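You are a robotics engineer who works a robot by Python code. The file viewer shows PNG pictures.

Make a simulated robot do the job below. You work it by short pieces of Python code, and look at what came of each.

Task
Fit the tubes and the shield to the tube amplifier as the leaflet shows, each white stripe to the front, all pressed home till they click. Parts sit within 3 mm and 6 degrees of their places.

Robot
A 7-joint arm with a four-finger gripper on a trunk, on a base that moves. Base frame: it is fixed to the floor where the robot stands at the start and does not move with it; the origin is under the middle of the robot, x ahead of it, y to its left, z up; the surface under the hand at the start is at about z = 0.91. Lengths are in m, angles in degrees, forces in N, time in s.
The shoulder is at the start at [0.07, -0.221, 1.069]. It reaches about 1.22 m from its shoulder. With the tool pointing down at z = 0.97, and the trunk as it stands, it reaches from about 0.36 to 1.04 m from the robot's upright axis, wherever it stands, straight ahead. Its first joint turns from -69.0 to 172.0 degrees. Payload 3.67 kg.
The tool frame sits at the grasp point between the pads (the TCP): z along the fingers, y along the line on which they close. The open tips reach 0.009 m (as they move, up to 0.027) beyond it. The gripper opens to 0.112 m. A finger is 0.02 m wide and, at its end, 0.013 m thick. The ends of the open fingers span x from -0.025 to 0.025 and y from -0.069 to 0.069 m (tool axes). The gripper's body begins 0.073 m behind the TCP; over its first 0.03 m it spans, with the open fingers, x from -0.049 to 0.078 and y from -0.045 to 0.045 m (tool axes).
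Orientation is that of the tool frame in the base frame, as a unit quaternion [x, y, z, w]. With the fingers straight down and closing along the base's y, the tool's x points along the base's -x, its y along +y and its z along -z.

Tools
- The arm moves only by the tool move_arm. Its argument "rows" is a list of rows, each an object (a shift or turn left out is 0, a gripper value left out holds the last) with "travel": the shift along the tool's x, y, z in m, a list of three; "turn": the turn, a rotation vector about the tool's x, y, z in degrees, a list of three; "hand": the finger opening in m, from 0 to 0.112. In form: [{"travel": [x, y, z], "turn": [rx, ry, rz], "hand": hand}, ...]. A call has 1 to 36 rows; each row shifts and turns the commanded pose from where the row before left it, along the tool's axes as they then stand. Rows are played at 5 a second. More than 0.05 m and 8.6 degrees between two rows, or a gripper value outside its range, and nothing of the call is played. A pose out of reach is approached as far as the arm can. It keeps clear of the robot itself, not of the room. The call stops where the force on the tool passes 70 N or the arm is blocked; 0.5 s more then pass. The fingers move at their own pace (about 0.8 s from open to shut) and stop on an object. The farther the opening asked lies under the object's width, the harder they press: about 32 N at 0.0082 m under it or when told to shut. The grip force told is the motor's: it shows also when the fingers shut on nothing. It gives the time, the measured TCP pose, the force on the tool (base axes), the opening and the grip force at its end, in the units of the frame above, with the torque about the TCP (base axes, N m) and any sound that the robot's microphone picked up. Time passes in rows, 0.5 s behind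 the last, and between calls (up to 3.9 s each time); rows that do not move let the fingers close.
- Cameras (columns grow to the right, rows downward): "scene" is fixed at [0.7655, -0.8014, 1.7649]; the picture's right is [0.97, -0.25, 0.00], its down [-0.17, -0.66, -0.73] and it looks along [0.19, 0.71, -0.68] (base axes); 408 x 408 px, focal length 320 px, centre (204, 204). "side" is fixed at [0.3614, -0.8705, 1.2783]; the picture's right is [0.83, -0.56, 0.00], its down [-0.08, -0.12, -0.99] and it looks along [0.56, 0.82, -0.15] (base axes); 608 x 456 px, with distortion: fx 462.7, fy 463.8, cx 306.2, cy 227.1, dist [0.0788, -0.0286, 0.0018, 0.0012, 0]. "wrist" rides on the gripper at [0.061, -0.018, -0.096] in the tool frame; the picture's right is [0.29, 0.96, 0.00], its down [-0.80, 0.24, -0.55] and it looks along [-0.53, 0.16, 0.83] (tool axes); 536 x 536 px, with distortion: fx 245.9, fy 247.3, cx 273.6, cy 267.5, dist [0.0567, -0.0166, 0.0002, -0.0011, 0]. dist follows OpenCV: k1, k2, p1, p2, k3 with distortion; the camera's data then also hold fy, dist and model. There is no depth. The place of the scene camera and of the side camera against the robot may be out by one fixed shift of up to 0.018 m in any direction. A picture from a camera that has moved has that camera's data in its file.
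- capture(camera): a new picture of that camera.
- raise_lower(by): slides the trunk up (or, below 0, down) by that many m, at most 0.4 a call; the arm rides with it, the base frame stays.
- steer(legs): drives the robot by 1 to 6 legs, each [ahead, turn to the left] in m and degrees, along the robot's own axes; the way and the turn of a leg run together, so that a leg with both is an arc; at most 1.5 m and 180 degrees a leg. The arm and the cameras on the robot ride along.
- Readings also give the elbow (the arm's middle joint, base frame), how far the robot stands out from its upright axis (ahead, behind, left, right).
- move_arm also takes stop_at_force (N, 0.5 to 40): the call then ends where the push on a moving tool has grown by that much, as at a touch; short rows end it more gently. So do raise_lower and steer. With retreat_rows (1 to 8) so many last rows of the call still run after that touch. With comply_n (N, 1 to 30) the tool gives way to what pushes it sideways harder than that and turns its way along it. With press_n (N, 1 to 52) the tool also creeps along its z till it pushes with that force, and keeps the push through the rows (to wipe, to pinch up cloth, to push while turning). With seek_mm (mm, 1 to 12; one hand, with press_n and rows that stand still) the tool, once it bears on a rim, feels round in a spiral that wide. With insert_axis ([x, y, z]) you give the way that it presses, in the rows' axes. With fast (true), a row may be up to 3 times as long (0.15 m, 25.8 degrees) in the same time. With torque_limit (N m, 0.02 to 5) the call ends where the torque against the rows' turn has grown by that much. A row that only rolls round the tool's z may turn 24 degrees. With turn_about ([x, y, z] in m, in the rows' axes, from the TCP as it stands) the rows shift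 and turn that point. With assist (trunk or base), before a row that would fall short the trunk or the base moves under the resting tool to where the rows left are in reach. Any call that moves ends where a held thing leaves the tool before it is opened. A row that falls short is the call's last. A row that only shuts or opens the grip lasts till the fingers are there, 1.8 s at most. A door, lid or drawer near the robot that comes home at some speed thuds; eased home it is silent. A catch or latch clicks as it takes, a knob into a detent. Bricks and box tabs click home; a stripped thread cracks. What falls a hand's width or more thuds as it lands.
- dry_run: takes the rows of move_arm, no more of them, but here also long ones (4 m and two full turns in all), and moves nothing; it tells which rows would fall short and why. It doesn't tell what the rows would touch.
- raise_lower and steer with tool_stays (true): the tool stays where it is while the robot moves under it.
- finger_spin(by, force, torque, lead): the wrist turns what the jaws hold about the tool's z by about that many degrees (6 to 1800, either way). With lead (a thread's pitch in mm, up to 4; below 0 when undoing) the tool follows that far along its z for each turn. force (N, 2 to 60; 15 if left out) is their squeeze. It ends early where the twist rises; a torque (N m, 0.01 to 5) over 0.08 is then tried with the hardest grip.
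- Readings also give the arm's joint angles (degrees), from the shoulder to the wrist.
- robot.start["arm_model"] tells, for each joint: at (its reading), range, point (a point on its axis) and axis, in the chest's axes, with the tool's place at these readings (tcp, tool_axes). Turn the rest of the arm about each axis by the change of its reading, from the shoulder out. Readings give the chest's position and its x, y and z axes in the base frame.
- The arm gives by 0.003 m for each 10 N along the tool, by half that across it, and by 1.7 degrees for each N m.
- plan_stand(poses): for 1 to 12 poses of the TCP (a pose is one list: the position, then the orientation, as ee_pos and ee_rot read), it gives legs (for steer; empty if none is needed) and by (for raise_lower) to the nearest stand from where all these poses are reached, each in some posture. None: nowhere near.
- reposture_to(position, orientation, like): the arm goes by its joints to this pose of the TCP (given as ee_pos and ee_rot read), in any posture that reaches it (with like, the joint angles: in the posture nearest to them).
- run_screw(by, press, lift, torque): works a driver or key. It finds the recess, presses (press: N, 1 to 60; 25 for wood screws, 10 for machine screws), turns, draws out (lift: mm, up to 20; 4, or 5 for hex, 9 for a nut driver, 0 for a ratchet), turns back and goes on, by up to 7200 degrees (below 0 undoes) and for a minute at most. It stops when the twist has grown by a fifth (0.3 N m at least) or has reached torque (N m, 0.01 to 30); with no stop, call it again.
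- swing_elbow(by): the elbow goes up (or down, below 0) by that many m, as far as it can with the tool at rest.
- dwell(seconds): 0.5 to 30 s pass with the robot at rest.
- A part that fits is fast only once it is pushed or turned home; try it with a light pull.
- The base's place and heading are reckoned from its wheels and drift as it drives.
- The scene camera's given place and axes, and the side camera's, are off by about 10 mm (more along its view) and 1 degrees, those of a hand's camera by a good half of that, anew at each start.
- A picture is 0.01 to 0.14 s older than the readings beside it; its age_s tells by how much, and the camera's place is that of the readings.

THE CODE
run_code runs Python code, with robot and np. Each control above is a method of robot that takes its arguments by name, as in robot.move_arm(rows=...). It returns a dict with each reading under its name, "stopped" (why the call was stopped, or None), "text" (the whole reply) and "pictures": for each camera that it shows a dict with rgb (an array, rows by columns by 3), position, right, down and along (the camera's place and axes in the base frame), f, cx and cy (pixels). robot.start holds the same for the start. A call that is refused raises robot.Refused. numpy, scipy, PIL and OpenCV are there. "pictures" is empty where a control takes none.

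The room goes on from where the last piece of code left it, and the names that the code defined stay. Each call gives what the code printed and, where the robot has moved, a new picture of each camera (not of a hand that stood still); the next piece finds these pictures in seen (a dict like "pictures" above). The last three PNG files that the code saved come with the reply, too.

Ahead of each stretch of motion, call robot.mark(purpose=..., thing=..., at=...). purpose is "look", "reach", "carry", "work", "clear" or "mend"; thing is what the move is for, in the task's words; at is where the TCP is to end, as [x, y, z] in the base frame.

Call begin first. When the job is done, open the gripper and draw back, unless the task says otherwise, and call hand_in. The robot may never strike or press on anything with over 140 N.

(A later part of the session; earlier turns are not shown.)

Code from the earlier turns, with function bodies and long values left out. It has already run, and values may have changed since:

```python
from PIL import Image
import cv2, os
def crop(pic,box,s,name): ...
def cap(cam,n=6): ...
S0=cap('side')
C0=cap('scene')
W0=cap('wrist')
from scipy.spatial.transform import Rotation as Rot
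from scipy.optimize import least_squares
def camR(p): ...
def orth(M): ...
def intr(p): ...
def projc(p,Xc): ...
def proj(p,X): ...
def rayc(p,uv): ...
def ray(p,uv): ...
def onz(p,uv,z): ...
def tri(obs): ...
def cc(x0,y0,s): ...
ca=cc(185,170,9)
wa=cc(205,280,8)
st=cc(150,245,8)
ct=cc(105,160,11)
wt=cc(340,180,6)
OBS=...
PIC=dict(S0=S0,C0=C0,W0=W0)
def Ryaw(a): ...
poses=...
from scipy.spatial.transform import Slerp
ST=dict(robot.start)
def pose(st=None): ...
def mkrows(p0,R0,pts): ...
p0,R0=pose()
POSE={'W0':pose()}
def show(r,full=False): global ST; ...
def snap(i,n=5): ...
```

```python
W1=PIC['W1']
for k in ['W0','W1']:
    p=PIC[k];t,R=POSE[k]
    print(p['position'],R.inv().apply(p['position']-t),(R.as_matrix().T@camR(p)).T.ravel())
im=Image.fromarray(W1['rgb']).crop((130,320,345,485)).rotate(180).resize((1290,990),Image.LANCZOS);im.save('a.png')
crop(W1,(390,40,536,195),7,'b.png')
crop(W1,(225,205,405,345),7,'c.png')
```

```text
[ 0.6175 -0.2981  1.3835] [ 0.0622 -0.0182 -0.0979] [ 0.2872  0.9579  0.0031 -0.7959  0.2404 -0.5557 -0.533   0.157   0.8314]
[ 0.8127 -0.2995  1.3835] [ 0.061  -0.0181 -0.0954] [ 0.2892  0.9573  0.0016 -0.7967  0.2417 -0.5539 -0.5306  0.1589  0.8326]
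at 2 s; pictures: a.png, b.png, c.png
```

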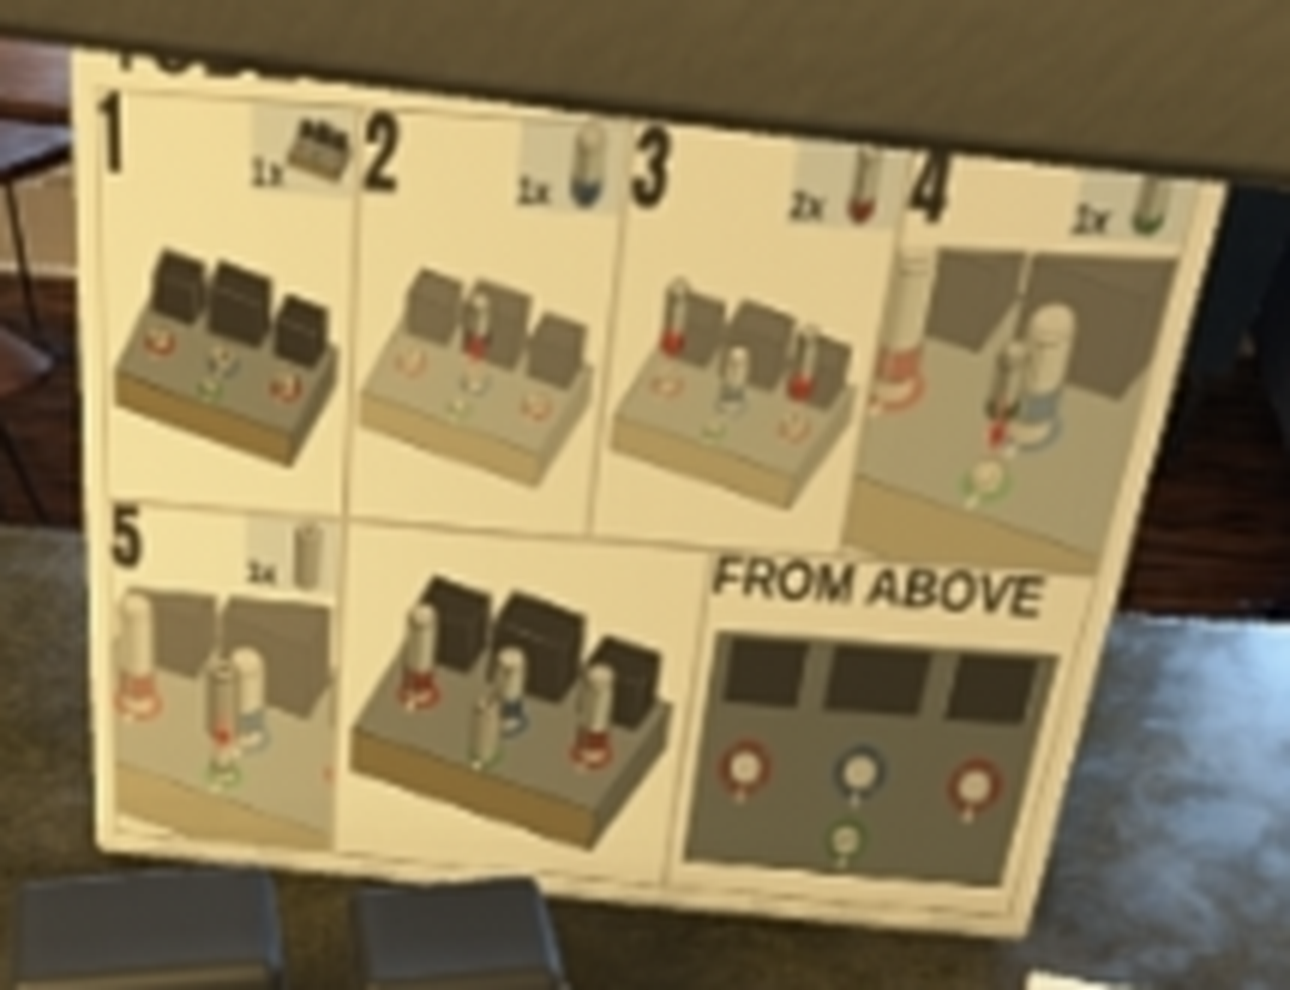

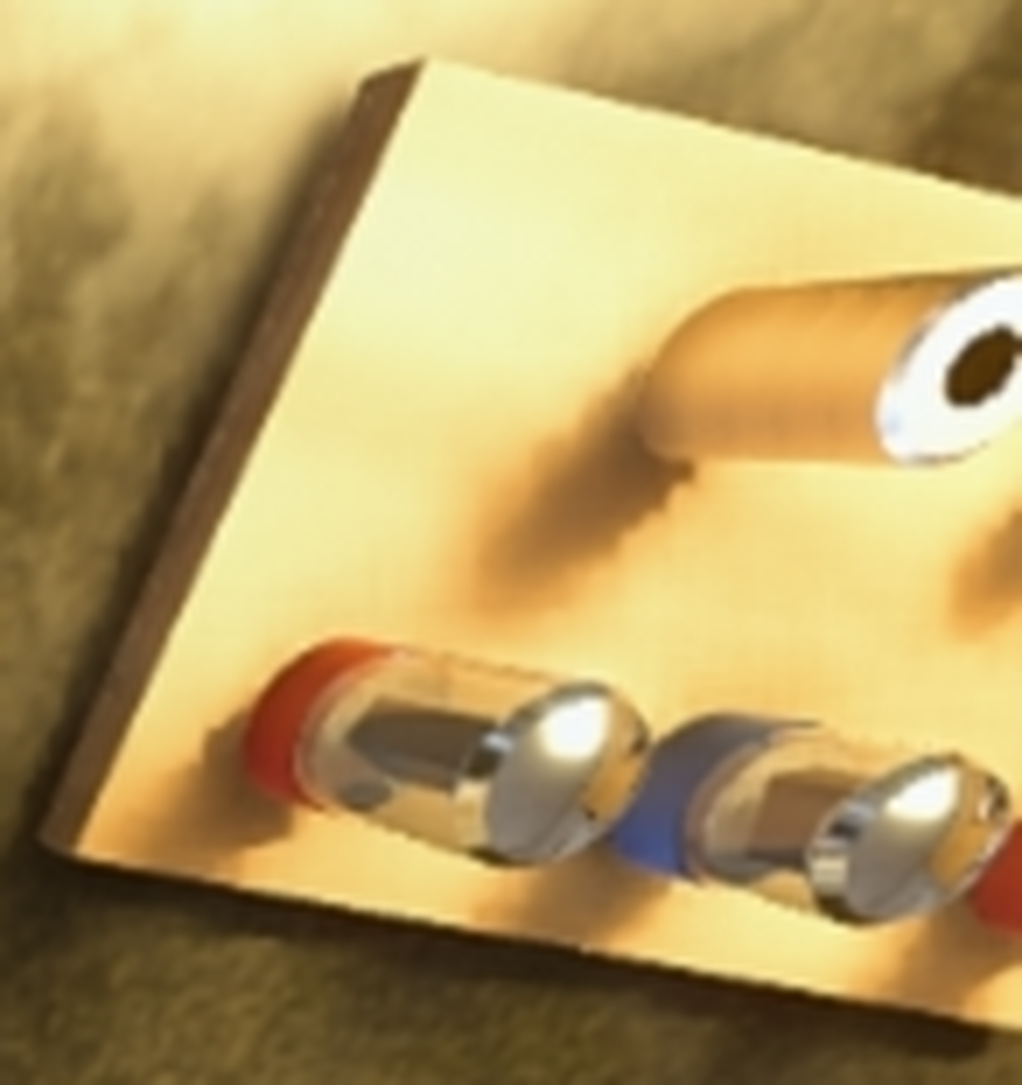

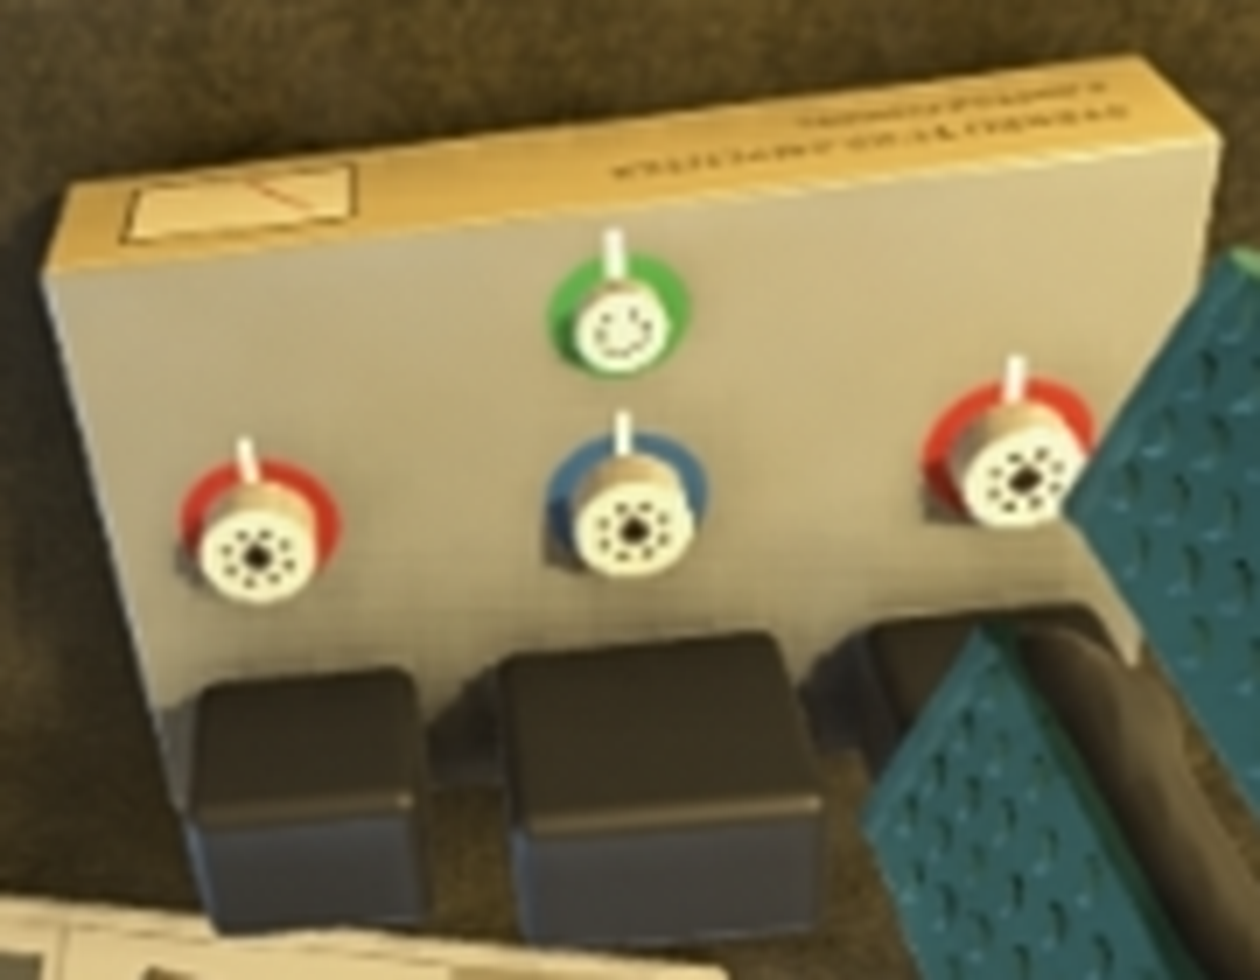

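```python
CAMOFF=[];CAMROT=[]
def logcam(st):
    p=st['pictures'].get('wrist') if st.get('pictures') else None
    if p is None: return
    t,R=pose(st); CAMOFF.append(R.inv().apply(p['position']-t)); CAMROT.append((R.inv()*Rot.from_matrix(orth(camR(p)))).as_quat())
for k in ['W0','W1']:
    p=PIC[k];t,R=POSE[k]; CAMOFF.append(R.inv().apply(p['position']-t)); CAMROT.append((R.inv()*Rot.from_matrix(orth(camR(p)))).as_quat())
def path(p0,R0,wps,h0=None,vmax=0.042,wmax=7.5,acc=0.016,rad=0.04):
    """wps: list of (pos,Rot,hand). Rounded corners, eased speed."""
    P=[np.array(p0,float)]+[np.array(w[0],float) for w in wps]; Rs=[R0]+[w[1] for w in wps]
    H=[h0]+[w[2] if len(w)>2 else None for w in wps]
    n=len(P)-1; u=np.linspace(0,n,400*n+1); X=np.array([np.interp(u,range(n+1),[p[k] for p in P]) for k in range(3)]).T
    for i in range(1,n):
        la=np.linalg.norm(P[i]-P[i-1]);lb=np.linalg.norm(P[i+1]-P[i])
        if la<1e-6 or lb<1e-6: continue
        fa=min(rad/la,0.5);fb=min(rad/lb,0.5); A=P[i]+(P[i-1]-P[i])*fa;B=P[i]+(P[i+1]-P[i])*fb
        m=(u>=i-fa)&(u<=i+fb); s=np.where(u[m]<i,(u[m]-(i-fa))/fa*0.5,0.5+(u[m]-i)/fb*0.5)[:,None]
        X[m]=(1-s)**2*A+2*s*(1-s)*P[i]+s*s*B
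    sl=Slerp(range(n+1),Rot.concatenate(Rs)); RR=sl(u)
    ds=np.maximum(np.linalg.norm(np.diff(X,axis=0),axis=1),np.degrees((RR[:-1].inv()*RR[1:]).magnitude())*vmax/wmax)+1e-9
    s=np.r_[0,np.cumsum(ds)];L=s[-1]; sm=(s[1:]+s[:-1])/2
    v=np.minimum(vmax,np.sqrt(2*acc*np.minimum(sm,L-sm))); t=np.r_[0,np.cumsum(ds/v)]
    N=max(1,int(np.ceil(t[-1]))); uu=np.interp(np.linspace(0,t[-1],N+1)[1:],t,u); uu[-1]=n
    out=[]
    for a in uu:
        i=min(int(np.floor(a)),n-1); h=None
        if H[i+1] is not None: h=H[i+1] if H[i] is None else H[i]+(H[i+1]-H[i])*(a-i)
        out.append((np.array([np.interp(a,u,X[:,k]) for k in range(3)]),sl(a),h))
    return out
def toolpose(p=None):
    p=p or robot.capture(camera='wrist')['pictures']['wrist']
    R=Rot.from_matrix(orth(camR(p)))*RC0.inv(); return p['position']-R.apply(TC0),R
TC0=np.array([0.0612,-0.0182,-0.0962]); RC0=Rot.from_quat(CAMROT).mean()
def ypr(R):
    M=R.as_matrix(); return np.degrees(np.arctan2(-M[1,0],-M[0,0])),np.degrees(M[:2,2])
def go(wps,extra=(),pk={},**kw):
    p0,R0=toolpose(); rows=mkrows(p0,R0,path(p0,R0,wps,**pk))+list(extra)
    r=robot.move_arm(rows=rows,**kw); show(r); logcam(r)
    p,R=toolpose(); print('rows',len(rows),'tool',p,ypr(R),'err',(p-np.array(wps[-1][0]))*1000)
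    return r
robot.mark(purpose='reach',thing='blue tube',at=[0.80,0.09,1.12])
go([([0.795,0.09,1.12],Ryaw(-45),0.062)])
snap(2)
```

```text
time: 7.6 | ee_pos: [0.7954, 0.0914, 1.1178] | ee_rot: [0.383, 0.924, -0.003, 0.002] | contact_force: [0.5, 0.5, -0.2] | moment: [-0.02, 0.0, 0.0] | gripper_width: 0.0622 | finger_force: 0.2 | joint angles: [147.9, 11.5, 53.5, 104.3, -35.0, -68.0, 106.4] | joints allow a turn about the tool's z of: [100.0, -300.0] | robot x, y, heading: [0.1963, -0.0015, -0.2] | chest position: [0.1953, 0.0002, 1.0696]
rows 13 tool [0.7958 0.0912 1.1195] (np.float64(-45.06969212935209), array([ 0.0672, -0.1668])) err [ 0.82    1.2461 -0.545 ]
at 8 s; pictures: scene, wrist, side
```

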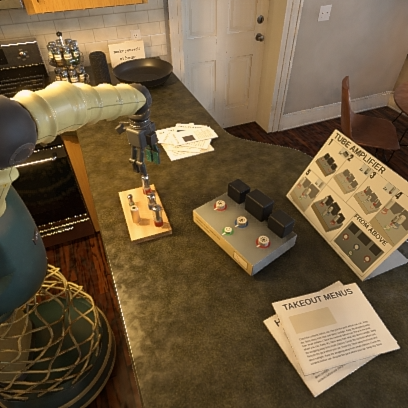

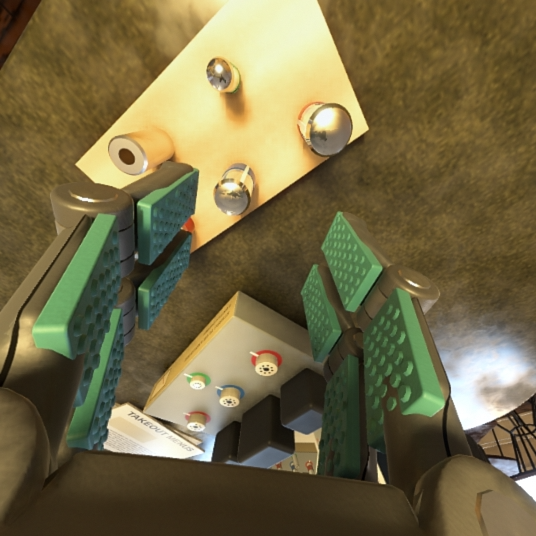

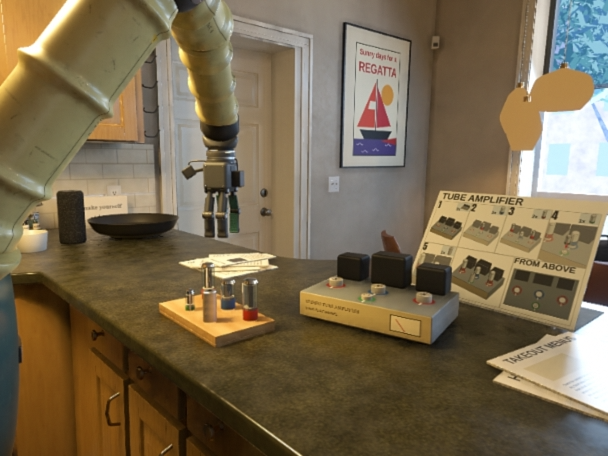

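```python
W2=PIC['W2']
crop(W2,(60,40,380,260),4,'a.png')
crop(W2,(135,280,335,445),6,'b.png')
crop(W2,(195,150,275,230),12,'c.png')
```

```text
at 8 s; pictures: a.png, b.png, c.png
```

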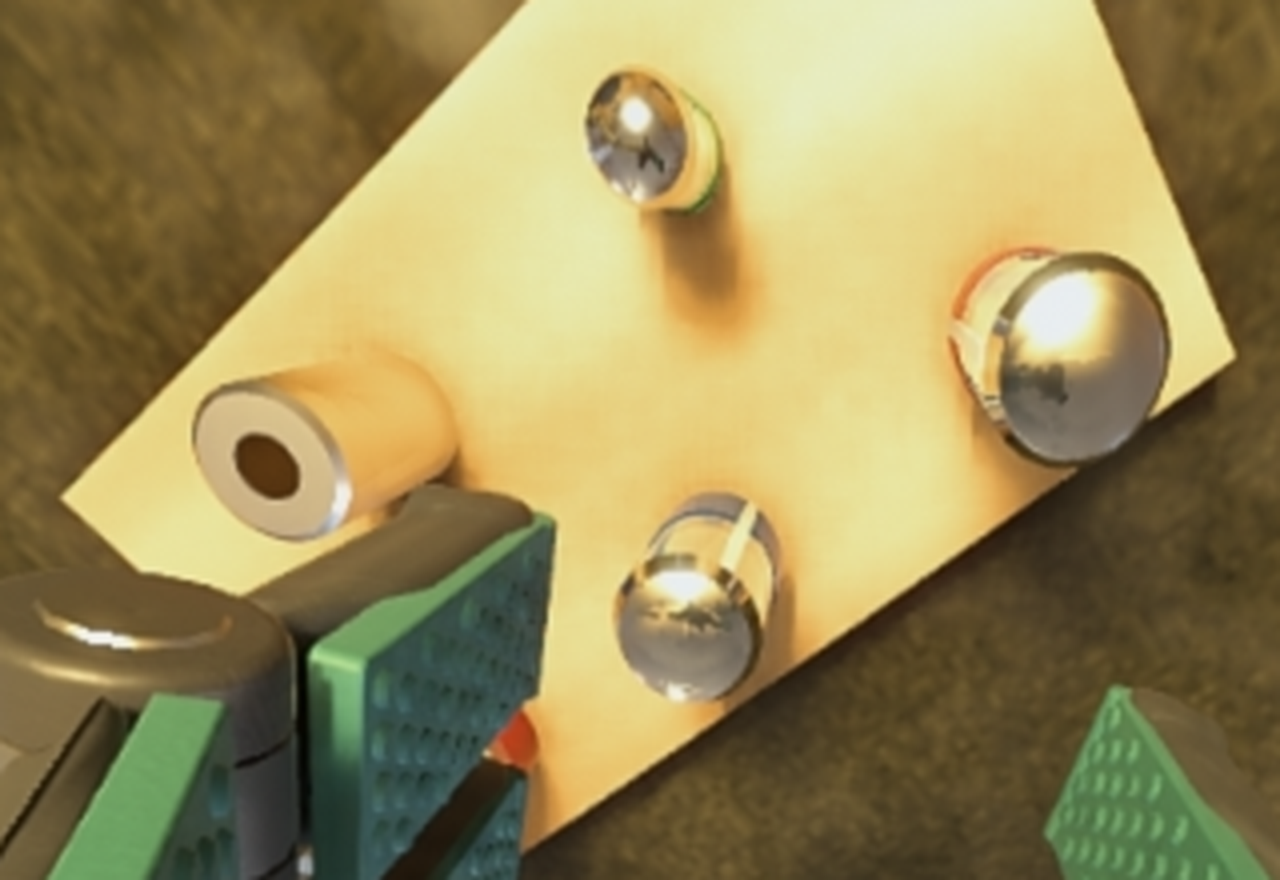

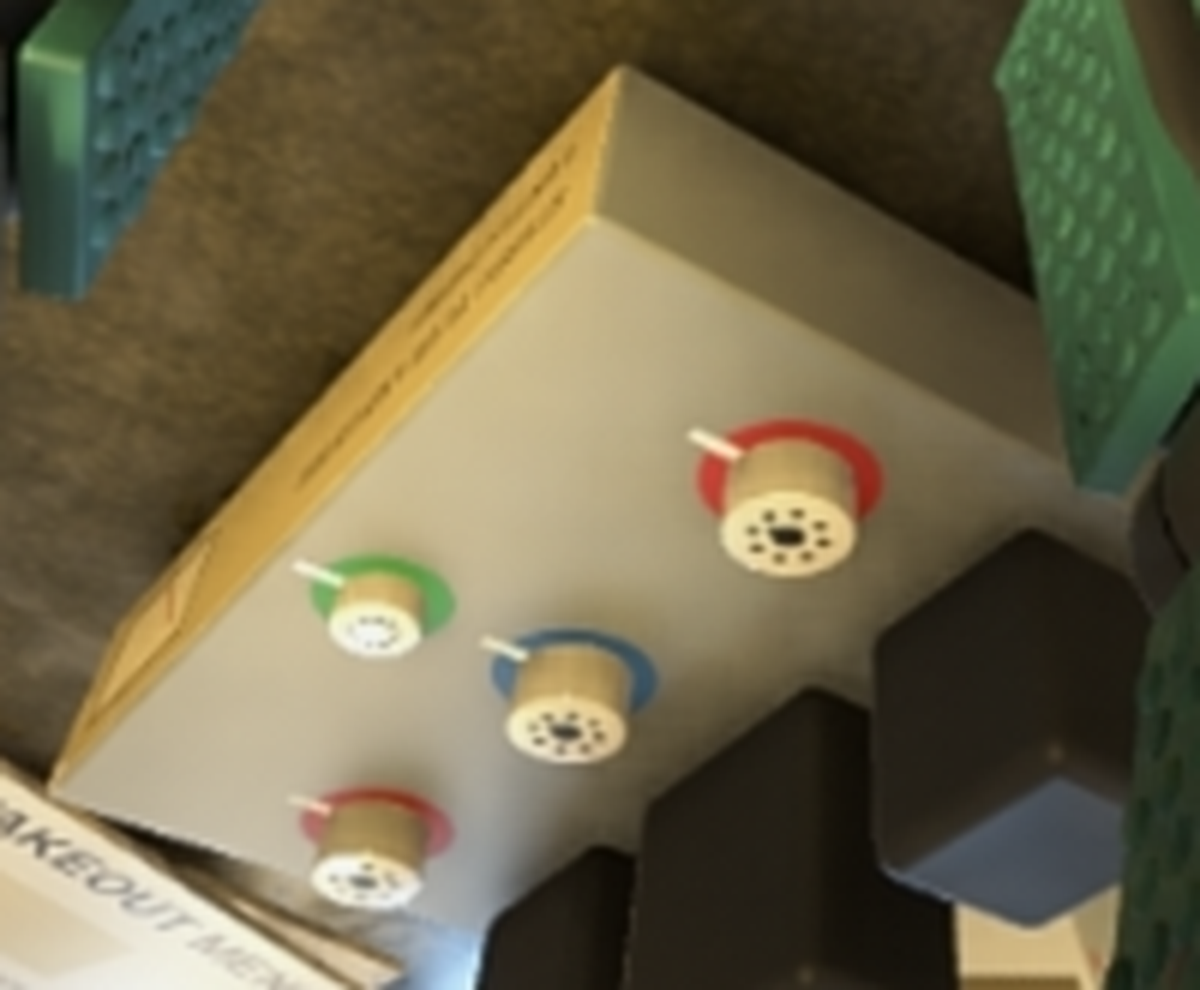

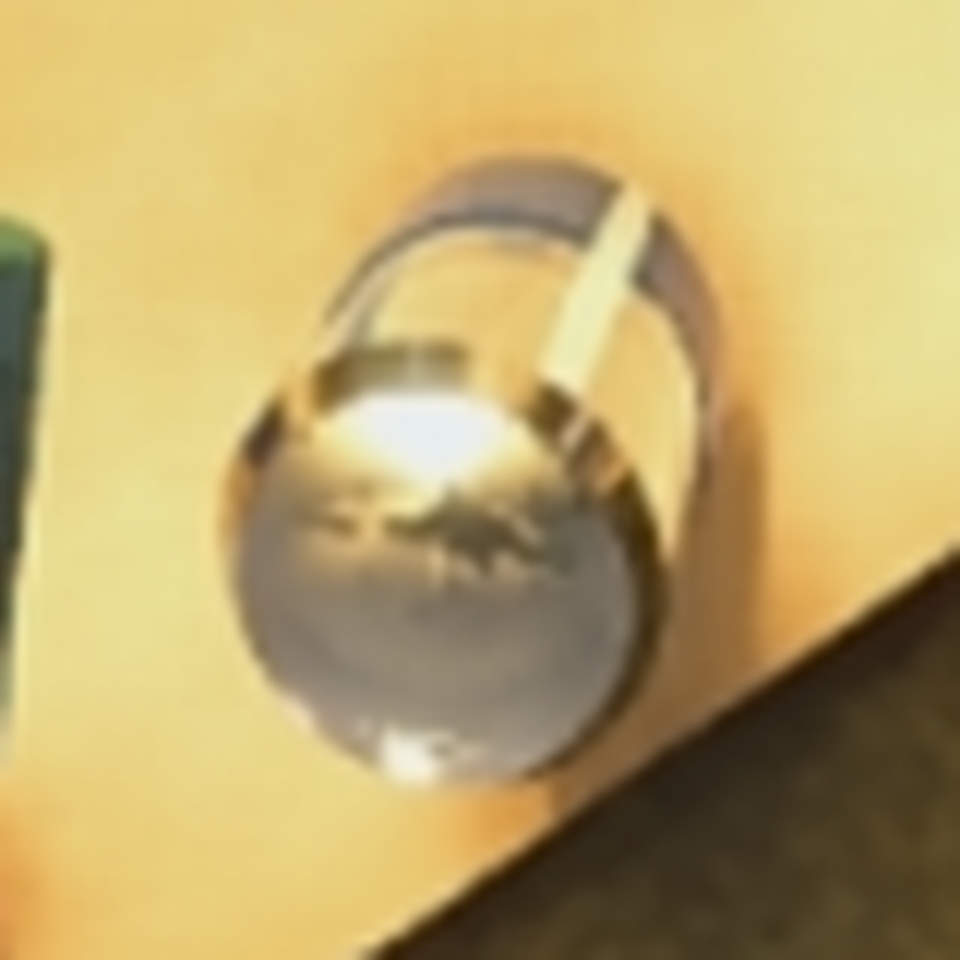

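```python
w1t=cc(390,40,7);w1a=cc(225,205,7);w2t=cc(60,40,4);w2a=cc(135,280,6)
for k in ['RfT','GT','BT','RnT']: OBS.pop(k,None)
def add(view,**kw):
    for k,v in kw.items(): OBS.setdefault(k,{})[view]=np.array(v,float)
add('W1',sRL=w1a(1024,480),sB=w1a(633,530),sRR=w1a(257,556),sG=w1a(622,332),aFLt=w1a(1223,138),aFRt=w1a(43,276),aFLb=w1a(1141,54),aFRb=w1a(71,185),tFR=w1t(427,57),tBR=w1t(73,853),shT=w1t(983,366))
add('W2',sRL=w2a(788,536),sB=w2a(566,732),sRR=w2a(365,881),sG=w2a(374,632),aFLt=w2a(594,217),aFRt=w2a(48,794),aFLb=w2a(621,63),tFR=w2t(61,497),tBL=w2t(1237,356),shT=w2t(267,466))
add('C0',tBL=ct(535,264))
# tips of white marks
add('W1',mRL=w1a(1017,355),mB=w1a(623,410),mRR=w1a(244,437),mG=w1a(613,228))
add('W2',mRL=w2a(690,432),mB=w2a(483,640),mRR=w2a(290,799),mG=w2a(294,565))
add('W0',mRL=wa(986,381),mB=wa(625,420),mRR=wa(269,444),mG=wa(602,282))
add('C0',mRL=ca(261,358),mB=ca(450,512),mRR=ca(643,692),mG=ca(333,583))
def corr(p,d):
    q=dict(p); M=orth(camR(p)); q['position']=p['position']+M@d[:3]; M=M@Rot.from_rotvec(d[3:6]).as_matrix()
    q['right'],q['down'],q['along']=M.T; return q
def shiftw(p,d,c=np.zeros(3)):
    q=dict(p); Rz=Rot.from_rotvec(d[3:6]).as_matrix(); q['position']=Rz@(p['position']-c)+c+d[:3]; q['right'],q['down'],q['along']=(Rz@orth(camR(p))).T; return q
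TOOLOBS=[]  # (view, uv, fn(params)->tool point, sigma)
def BA(verbose=True,extra=None):
    global CAL,PT,DW,COV
    names=[k for k in OBS if len(OBS[k])>=2]; wv=sorted({v for k in names for v in OBS[k] if v[0]=='W'})
    X0=np.array([tri([(PIC[c],uv) for c,uv in OBS[k].items()])[0] for k in names])
    def unpack(x):
        dw,ds,dc=x[:6],x[6:12],x[12:18]; cams={'S0':corr(S0,ds),'C0':corr(C0,dc)}
        for i,v in enumerate(wv): cams[v]=shiftw(corr(PIC[v],dw),x[18+6*i:24+6*i],PIC[v]['position'])
        return cams,dict(zip(names,x[18+6*len(wv):].reshape(-1,3)))
    def res(x):
        cams,X=unpack(x); r=[]
        for v,cam in cams.items():
            ks=[k for k in names if v in OBS[k]]
            sg=np.array([0.25 if k[0]=='s' else 0.45 for k in ks])[:,None]
            r.append(((proj(cam,np.array([X[k] for k in ks]))-np.array([OBS[k][v] for k in ks]))/sg).ravel())
        r+= [x[:3]/0.004,x[3:6]/0.008,x[6:9]/0.015,x[9:12]/0.015,x[12:15]/0.015,x[15:18]/0.015]
        for i,v in enumerate(wv):
            s=np.array([.005,.005,.0005,.001,.001,.006]) if v=='W0' else np.array([.0004]*3+[.001]*3)
            r.append(x[18+6*i:24+6*i]/s)
        for g in (['sRL','sB','sRR'],['tFL','tFR','tBR','tBL'],['mRL','mB','mRR','mG','aFLt','aFRt','aBRt'],['aFLb','aFRb']):
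            z=np.array([X[k][2] for k in g]); r.append((z-z.mean())/0.0003)
        r.append((X['aFLt']-X['aFLb'])[:2]/0.0005); r.append((X['aFRt']-X['aFRb'])[:2]/0.0005)
        if extra: r.append(extra(x,cams,X))
        return np.concatenate(r)
    x0=np.r_[np.zeros(18+6*len(wv)),X0.ravel()]
    s=least_squares(res,x0,x_scale=0.001,loss='soft_l1',f_scale=2)
    CAL,PT=unpack(s.x); DW=s.x[:6]; COV=np.linalg.inv(s.jac.T@s.jac); sd=np.sqrt(np.diag(COV))
    if verbose:
        print('cost',s.cost,len(s.fun),len(s.x)); M=RC0.as_matrix()
        print('wrist t(tool,mm)',M@DW[:3]*1000,'+-',np.sqrt(np.diag(M@COV[:3,:3]@M.T))*1000,'rot',np.degrees(DW[3:]),'+-',np.degrees(sd[3:6]))
        print('side',s.x[6:12],'scene',s.x[12:18])
        for i,v in enumerate(wv): print(v,s.x[18+6*i:21+6*i]*1000,np.degrees(s.x[21+6*i:24+6*i]))
        for j,k in enumerate(names): print(k,PT[k],(sd[18+6*len(wv)+3*j:][:3]*1000).round(1),{v:tuple(np.round(proj(CAL[v],PT[k])-uv,1).tolist()) for v,uv in OBS[k].items()})
BA()
```

```text
cost 22.552507642839277 208 90
wrist t(tool,mm) [-5.6682  7.0466  1.1895] +- [2.7718 2.8534 4.7814] rot [ 0.0987 -0.1594  0.1259] +- [0.1489 0.1914 0.2464]
side [ 0.0057 -0.008  -0.0034 -0.0053 -0.0003 -0.0119] scene [ 0.0078  0.0023 -0.0126 -0.0153 -0.0091 -0.0025]
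W0 [-4.3035 -1.9391 -0.0526] [-0.012   0.0114 -0.1248]
W1 [-0.0104  0.113   0.1877] [ 0.0242 -0.0166  0.0265]
W2 [ 0.0299 -0.0884 -0.1626] [-0.0048  0.0137 -0.0261]
sRL [ 1.0237 -0.04    0.998 ] [1.7 1.7 5.1] {'S0': (0.2, 0.1), 'C0': (0.1, -0.0), 'W0': (0.0, -0.0), 'W1': (0.1, -0.1), 'W2': (0.0, -0.0)}
sB [ 1.0698 -0.1346  0.9979] [1.7 1.6 5.1] {'S0': (-0.2, -0.0), 'C0': (0.0, 0.1), 'W0': (-0.1, -0.0), 'W1': (-0.1, 0.1), 'W2': (0.0, 0.0)}
sRR [ 1.1082 -0.2322  0.9978] [1.9 1.6 5.1] {'S0': (-0.0, 0.1), 'C0': (0.0, -0.0), 'W0': (0.1, 0.1), 'W1': (0.0, 0.0), 'W2': (-0.1, 0.1)}
sG [ 1.0146 -0.1585  0.992 ] [1.9 1.7 5.1] {'S0': (0.4, -0.0), 'C0': (-0.1, 0.1), 'W0': (0.2, -0.0), 'W1': (0.1, 0.0), 'W2': (-0.1, -0.1)}
aFLt [ 0.9262 -0.0343  0.9823] [2.  2.  5.1] {'S0': (-0.1, -0.6), 'C0': (0.1, -0.7), 'W0': (0.0, 0.0), 'W1': (-0.0, -0.3), 'W2': (-0.3, 0.3)}
aFRt [ 1.0464 -0.3071  0.9823] [2.3 1.9 5.1] {'S0': (0.1, -0.3), 'C0': (0.4, -0.4), 'W0': (-0.0, -0.2), 'W1': (0.1, -0.2), 'W2': (-0.3, 0.6)}
aFLb [ 0.9262 -0.0345  0.9289] [2.  2.  5.2] {'S0': (-0.3, 0.1), 'C0': (-0.2, -0.4), 'W0': (-0.3, -0.1), 'W1': (-0.2, 0.2), 'W2': (0.2, -0.2)}
aFRb [ 1.0464 -0.3073  0.9288] [2.3 1.9 5.2] {'S0': (-0.4, -0.0), 'C0': (-0.0, -0.1), 'W0': (-0.1, 0.2), 'W1': (-0.1, 0.1)}
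aBRt [ 1.2256 -0.23    0.9825] [2.5 2.2 5.1] {'S0': (0.1, -0.2), 'C0': (-0.1, 0.1)}
tFL [0.6731 0.1763 0.9409] [3.1 3.7 5.1] {'S0': (-0.1, -0.1), 'C0': (0.2, -0.0), 'W0': (-0.0, -0.1)}
tFR [ 0.7014 -0.0836  0.9409] [2.8 3.  5.1] {'S0': (-0.0, -0.2), 'C0': (0.2, -0.3), 'W0': (0.1, 0.1), 'W1': (-0.1, -0.2), 'W2': (-0.0, 0.1)}
tBR [ 0.8406 -0.0678  0.941 ] [2.3 2.5 5.1] {'S0': (0.1, 0.4), 'C0': (-0.1, 0.3), 'W0': (-0.1, -0.2), 'W1': (0.3, 0.3)}
shT [0.7268 0.0046 1.0056] [2.7 2.8 5. ] {'S0': (-0.1, 0.1), 'C0': (-0.2, 0.0), 'W0': (0.1, 0.0), 'W1': (-0.0, -0.0), 'W2': (0.0, 0.1)}
tBL [0.8125 0.1906 0.941 ] [2.5 2.7 5.1] {'W2': (0.1, 0.0), 'C0': (-0.1, 0.3)}
mRL [ 0.9964 -0.0519  0.9826] [1.8 1.8 5.1] {'W1': (-0.1, 0.1), 'W2': (0.3, -0.2), 'W0': (-0.2, -0.2), 'C0': (-0.1, 0.2)}
mB [ 1.0426 -0.1463  0.9826] [1.9 1.7 5.1] {'W1': (-0.1, 0.1), 'W2': (0.1, -0.4), 'W0': (-0.1, 0.1), 'C0': (-0.1, 0.1)}
mRR [ 1.0812 -0.2441  0.9826] [2.1 1.7 5.1] {'W1': (-0.1, 0.3), 'W2': (0.0, -0.5), 'W0': (0.1, -0.1), 'C0': (0.1, 0.3)}
mG [ 0.9915 -0.1691  0.9826] [2.  1.9 5.1] {'W1': (-0.0, 0.0), 'W2': (0.1, -0.4), 'W0': (-0.1, 0.0), 'C0': (0.1, 0.2)}
at 8 s; pictures: none, as the robot has not moved
```

```python
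crop(W1,(0,140,140,370),5,'a.png')
crop(W1,(335,230,505,425),6,'b.png')
crop(W2,(120,155,400,375),5,'c.png')
```

```text
at 8 s; pictures: a.png, b.png, c.png
```

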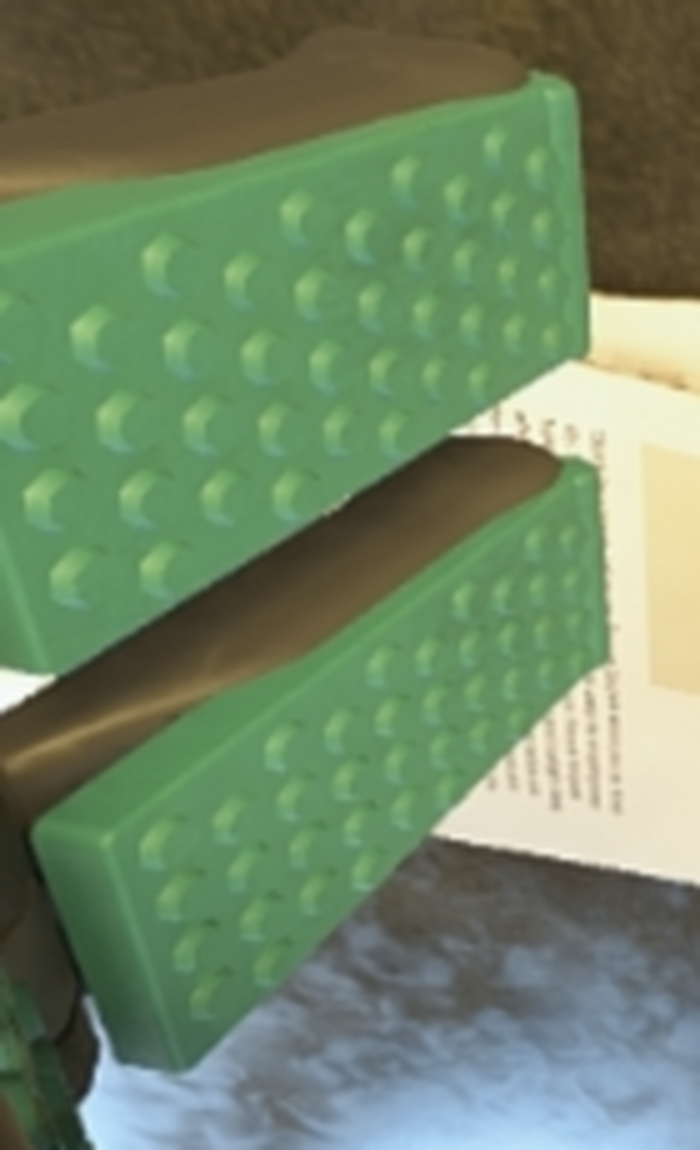

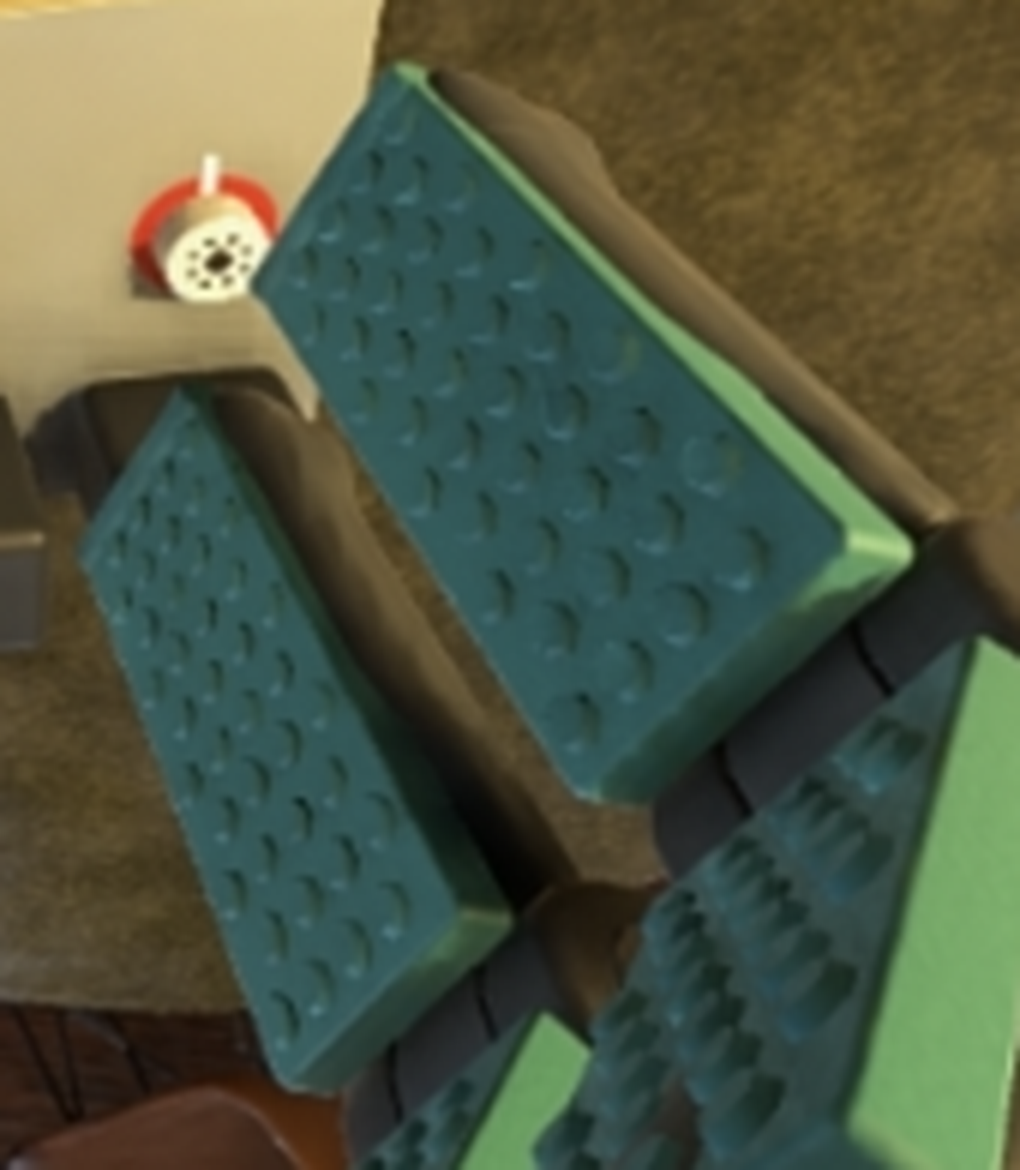

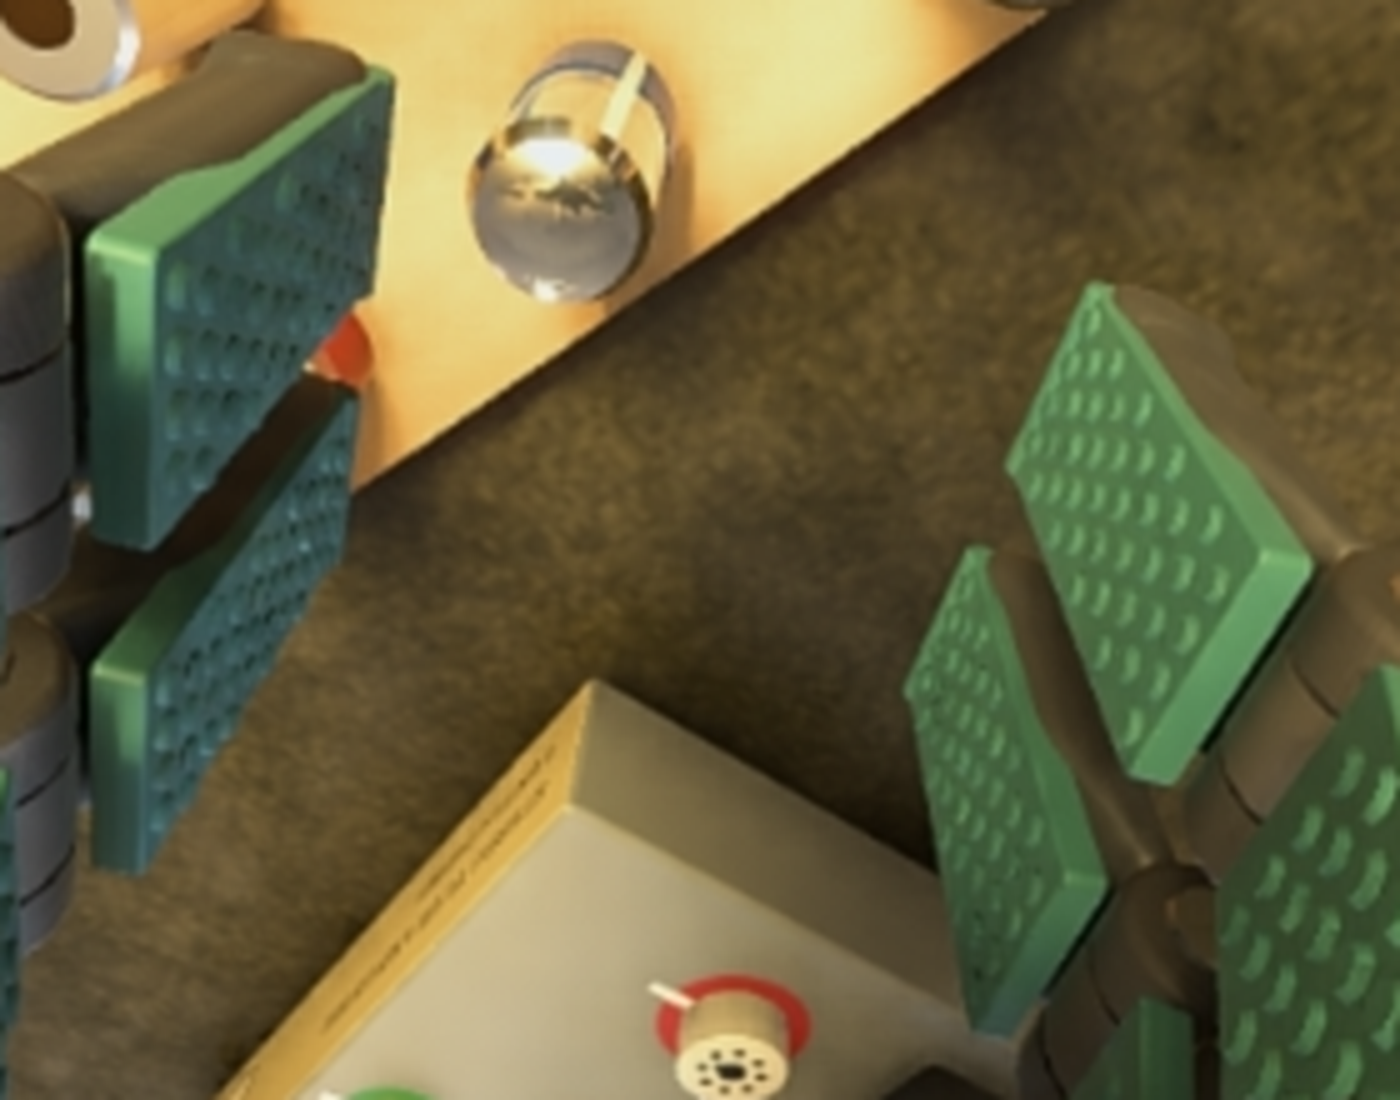

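```python
fa=cc(0,140,5);fb=cc(335,230,6);fc=cc(120,155,5)
# (open idx, side, xi, tip?) -> uv
FO=[(0,-1,0,1,fa(576,81)),(0,-1,1,1,fa(590,358)),(0,-1,2,1,fa(597,463)),(0,-1,3,1,fa(608,660)),
(0,-1,1,0,fa(50,679)),(0,-1,2,0,fa(108,835)),(0,-1,3,0,fa(187,1073)),
(0,1,0,1,fb(394,63)),(0,1,1,1,fb(249,289)),(0,1,2,1,fb(181,388)),(0,1,3,1,fb(76,555)),
(0,1,0,0,fb(850,540)),(0,1,1,0,fb(583,803)),(0,1,2,0,fb(464,913)),(0,1,3,0,fb(283,1092)),
(1,-1,0,1,fc(395,73)),(1,-1,1,1,fc(373,290)),(1,-1,2,1,fc(361,390)),(1,-1,3,1,fc(344,554)),
(1,-1,0,0,fc(155,254)),(1,-1,1,0,fc(149,552)),(1,-1,2,0,fc(146,677)),(1,-1,3,0,fc(141,877)),
(1,1,0,1,fc(1091,282)),(1,1,1,1,fc(1005,467)),(1,1,2,1,fc(968,547)),(1,1,3,1,fc(902,691)),
(1,1,0,0,fc(1267,555)),(1,1,1,0,fc(1130,780)),(1,1,2,0,fc(1070,876)),(1,1,3,0,fc(973,1032))]
def fres(dw,g):
    a,b,e1,e2,z0,z1,L=g; M=RC0.as_matrix(); t=TC0+M@dw[:3]; M=M@Rot.from_rotvec(dw[3:]).as_matrix(); r=[]
    for o,s,xi,tip,uv in FO:
        X=np.array([[a,b,-b,-a][xi],s*([0.056,0.0311][o]+(e1 if tip else e2)),[z0,z1][o]-(0 if tip else L)])
        r.append(projc(W0,(X-t)@M)-uv)
    return np.array(r)
def f(x): return np.r_[fres(x[:6],x[6:]).ravel()/0.6,(x[10]-0.009)/0.0005,(x[6]-0.025)/0.0005,x[8]/0.001,x[9]/0.001,x[3:6]/0.008]
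s=least_squares(f,np.r_[np.zeros(6),0.025,0.005,0,0,0.009,0.02,0.04],x_scale=0.001)
print(s.cost,RC0.apply(s.x[:3])*1000,np.degrees(s.x[3:6]),s.x[6:]*1000); print(np.sqrt(np.diag(np.linalg.inv(s.jac.T@s.jac)))*1000); print(fres(s.x[:6],s.x[6:]).round(1).T)
sF=s
```

```text
17.49846235800202 [-4.2872  9.9448 11.6416] [ 0.0086 -0.2768  0.1213] [25.0188  5.1284  0.5096  2.2929  9.     24.5137 44.3346]
[0.2245 0.4041 0.5961 2.3684 1.9005 0.8422 0.1067 0.0673 0.1999 0.1732 0.5    0.5258 0.2749]
[[-0.4  0.4  0.3  0.2  0.2 -0.6 -0.3  0.1 -0.   0.6 -0.   1.1 -0.9 -0.1 -0.4  0.7  0.   0.1 -0.6  0.1  0.1  0.1 -0.3 -0.   0.3  0.1  0.4  0.3 -0.5 -0.4 -0.4]
 [ 0.8 -1.2  0.8 -0.3  0.3  0.1  0.1  0.7 -0.2 -0.3 -0.3 -0.1 -0.2 -0.3 -0.6  0.1  0.6  0.   0.2 -0.2  0.  -0.1 -0.1  0.3 -0.2  0.2 -0.5 -0.2 -0.1 -0.   0.6]]
at 8 s; pictures: none, as the robot has not moved
```

```python
CF=np.linalg.inv(sF.jac.T@sF.jac)[:6,:6]+np.diag([.0004**2]*3+[.001**2]*3); LF=np.linalg.cholesky(np.linalg.inv(CF)).T
fextra=lambda x,cams,X: np.r_[LF@(x[:6]-sF.x[:6])]
BA(extra=fextra)
def wcam(p): return corr(p,DW)
def circle(c,r,n=72,R=None):
    a=np.linspace(0,2*np.pi,n+1); d=r*np.c_[np.cos(a),np.sin(a),0*a]
    return np.array(c)+(d if R is None else R.apply(d))
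def overlay(pic,cam,box,s,curves,name,col=(0,255,255)):
    im=np.array(Image.fromarray(pic['rgb']).crop(box).resize((int((box[2]-box[0])*s),int((box[3]-box[1])*s)),Image.LANCZOS))
    for cv in curves:
        uv=(proj(cam,np.atleast_2d(cv))-np.array(box[:2]))*s
        for q in uv: cv2.circle(im,(int(round(q[0])),int(round(q[1]))),2 if len(uv)>1 else 4,col,-1)
    Image.fromarray(im).save(name)
def fitcirc(XY,r=None):
    c0=XY.mean(0)
    s=least_squares(lambda x:np.linalg.norm(XY-x[:2],axis=1)-(r or x[2]),np.r_[c0,0.015],x_scale=.001); return s.x,np.abs(s.fun).max()
b2=cc(195,150,12)
bot=np.array([b2(*q) for q in [(420,205),(470,167),(530,154),(590,165),(680,232),(712,300),(720,360)]])
print(fitcirc(onz(CAL['W2'],bot,PT['tFL'][2])[:,:2]))
top=np.array([b2(*q) for q in [(221,520),(232,600),(275,688),(350,760),(470,790),(560,770),(640,700),(668,600),(655,520)]])
for z in (0.98,0.985,0.99): print(z,fitcirc(onz(CAL['W2'],top,z)[:,:2]))
print(tri([(CAL['S0'],st(622,278)),(CAL['C0'],ct(511,385)),(CAL['W2'],b2(438,595))]))
print(tri([(CAL['S0'],st(625,505)),(CAL['W2'],b2(530,345))]))
print(onz(CAL['W2'],b2(640,190),PT['tFL'][2]))
```

```text
cost 26.272235129871177 214 90
wrist t(tool,mm) [-4.4498  9.8555 11.3864] +- [0.4547 0.4626 0.7472] rot [ 0.0522 -0.301   0.172 ] +- [0.0982 0.081  0.0708]
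side [ 0.003   0.0014  0.0003 -0.0055  0.0014 -0.0123] scene [ 0.0057  0.0072 -0.0042 -0.0163 -0.0073 -0.0016]
W0 [-3.6348 -1.3856 -0.0986] [-0.0089  0.0185 -0.1399]
W1 [0.189  0.1461 0.2858] [ 0.0368 -0.0499  0.005 ]
W2 [-0.17   -0.129  -0.2107] [ 0.0048  0.0383 -0.0345]
sRL [ 1.024  -0.0381  0.9881] [0.8 0.7 1.2] {'S0': (0.2, 0.1), 'C0': (0.1, -0.0), 'W0': (0.0, -0.0), 'W1': (0.1, -0.0), 'W2': (-0.0, -0.0)}
sB [ 1.07   -0.1328  0.988 ] [0.9 0.7 1.2] {'S0': (-0.2, -0.0), 'C0': (0.0, 0.0), 'W0': (-0.1, -0.0), 'W1': (-0.1, 0.1), 'W2': (0.0, 0.0)}
sRR [ 1.1082 -0.2304  0.9879] [1.  0.8 1.2] {'S0': (-0.0, 0.1), 'C0': (0.0, -0.0), 'W0': (0.1, 0.1), 'W1': (0.0, 0.0), 'W2': (-0.1, 0.1)}
sG [ 1.0147 -0.1566  0.9822] [0.8 0.7 1.2] {'S0': (0.4, -0.1), 'C0': (-0.1, 0.1), 'W0': (0.2, -0.0), 'W1': (0.1, 0.1), 'W2': (-0.1, -0.1)}
aFLt [ 0.9266 -0.0323  0.9724] [0.8 0.7 1.2] {'S0': (-0.1, -0.6), 'C0': (0.1, -0.7), 'W0': (0.0, 0.1), 'W1': (-0.0, -0.2), 'W2': (-0.4, 0.3)}
aFRt [ 1.0463 -0.3053  0.9725] [1.  0.9 1.2] {'S0': (0.1, -0.2), 'C0': (0.4, -0.3), 'W0': (-0.0, -0.3), 'W1': (0.1, -0.2), 'W2': (-0.2, 0.5)}
aFLb [ 0.9265 -0.0325  0.9191] [0.8 0.7 1.3] {'S0': (-0.3, 0.1), 'C0': (-0.2, -0.4), 'W0': (-0.3, -0.1), 'W1': (-0.2, 0.2), 'W2': (0.2, -0.1)}
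aFRb [ 1.0463 -0.3054  0.919 ] [1.1 1.  1.3] {'S0': (-0.4, 0.0), 'C0': (-0.0, -0.1), 'W0': (-0.1, 0.2), 'W1': (-0.1, 0.1)}
aBRt [ 1.2256 -0.2283  0.9726] [2.1 1.8 1.2] {'S0': (0.1, -0.2), 'C0': (-0.1, 0.1)}
tFL [0.674  0.1782 0.9309] [1.1 1.6 1.2] {'S0': (-0.0, -0.1), 'C0': (0.3, -0.0), 'W0': (0.0, -0.1)}
tFR [ 0.7018 -0.0812  0.9309] [0.9 0.8 1.2] {'S0': (-0.0, -0.2), 'C0': (0.2, -0.3), 'W0': (0.0, 0.1), 'W1': (-0.1, -0.3), 'W2': (0.0, 0.1)}
tBR [ 0.8409 -0.0656  0.931 ] [0.9 1.  1.2] {'S0': (0.1, 0.4), 'C0': (-0.1, 0.3), 'W0': (-0.1, -0.2), 'W1': (0.3, 0.3)}
shT [0.7273 0.007  0.9954] [0.7 0.7 1. ] {'S0': (-0.0, 0.1), 'C0': (-0.2, 0.0), 'W0': (0.0, 0.1), 'W1': (-0.0, 0.0), 'W2': (-0.0, 0.0)}
tBL [0.8134 0.1927 0.931 ] [0.8 0.9 1.2] {'W2': (0.0, 0.0), 'C0': (-0.1, 0.3)}
mRL [ 0.9966 -0.05    0.9728] [0.9 0.8 1.2] {'W1': (-0.1, 0.1), 'W2': (0.2, -0.2), 'W0': (-0.2, -0.2), 'C0': (-0.1, 0.2)}
mB [ 1.0427 -0.1444  0.9727] [1.  0.9 1.2] {'W1': (-0.1, 0.1), 'W2': (0.1, -0.4), 'W0': (-0.1, 0.1), 'C0': (-0.1, 0.1)}
mRR [ 1.0812 -0.2423  0.9728] [1.1 0.9 1.2] {'W1': (-0.1, 0.3), 'W2': (0.1, -0.5), 'W0': (0.1, -0.1), 'C0': (0.1, 0.3)}
mG [ 0.9915 -0.1672  0.9728] [0.9 0.8 1.2] {'W1': (-0.0, 0.1), 'W2': (0.1, -0.4), 'W0': (-0.1, 0.0), 'C0': (0.1, 0.2)}
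(array([0.7918, 0.0602, 0.0152]), np.float64(8.18640810142518e-05))
0.98 (array([0.7952, 0.0556, 0.0169]), np.float64(0.0002622088025851649))
0.985 (array([0.7942, 0.0571, 0.0165]), np.float64(0.00025635324374773463))
0.99 (array([0.7932, 0.0587, 0.0161]), np.float64(0.0002504976848648269))
(array([0.7932, 0.0591, 0.9958]), [array([0.5, 0.5]), array([-0.5, -0.3]), array([0.2, 0.6])])
(array([0.7916, 0.0585, 0.9314]), [array([-0.1,  0. ]), array([0. , 0.3])])
[0.7852 0.074  0.9309]
at 8 s; pictures: none, as the robot has not moved
```

```python
robot.mark(purpose='reach',thing='blue tube',at=[0.792,0.060,0.982])
go([([0.792,0.060,1.045],Ryaw(-64.4),0.05),([0.792,0.060,0.982],Ryaw(-64.4),0.05)],pk=dict(vmax=0.03,acc=0.01,rad=0.02))
snap(3)
crop(PIC['S3'],(170,220,290,345),8,'a.png'); crop(PIC['W3'],(0,0,536,536),2,'b.png')
```

```text
time: 9.6 | ee_pos: [0.793, 0.0588, 0.9819] | ee_rot: [0.532, 0.847, -0.001, -0.002] | contact_force: [-0.5, -1.3, -0.4] | moment: [-0.03, 0.02, 0.04] | gripper_width: 0.0495 | finger_force: 0.1 | joint angles: [145.8, 8.0, 43.1, 113.3, -36.9, -51.1, 124.6] | joints allow a turn about the tool's z of: [80.0, -320.0] | robot x, y, heading: [0.1962, -0.0015, -0.2] | chest position: [0.1953, 0.0007, 1.0674]
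rows 8 tool [0.7926 0.0591 0.9814] (np.float64(-64.24986103894018), array([-0.0561,  0.215 ])) err [ 0.5865 -0.8543 -0.6186]
at 10 s; pictures: scene, wrist, side, a.png, b.png
```

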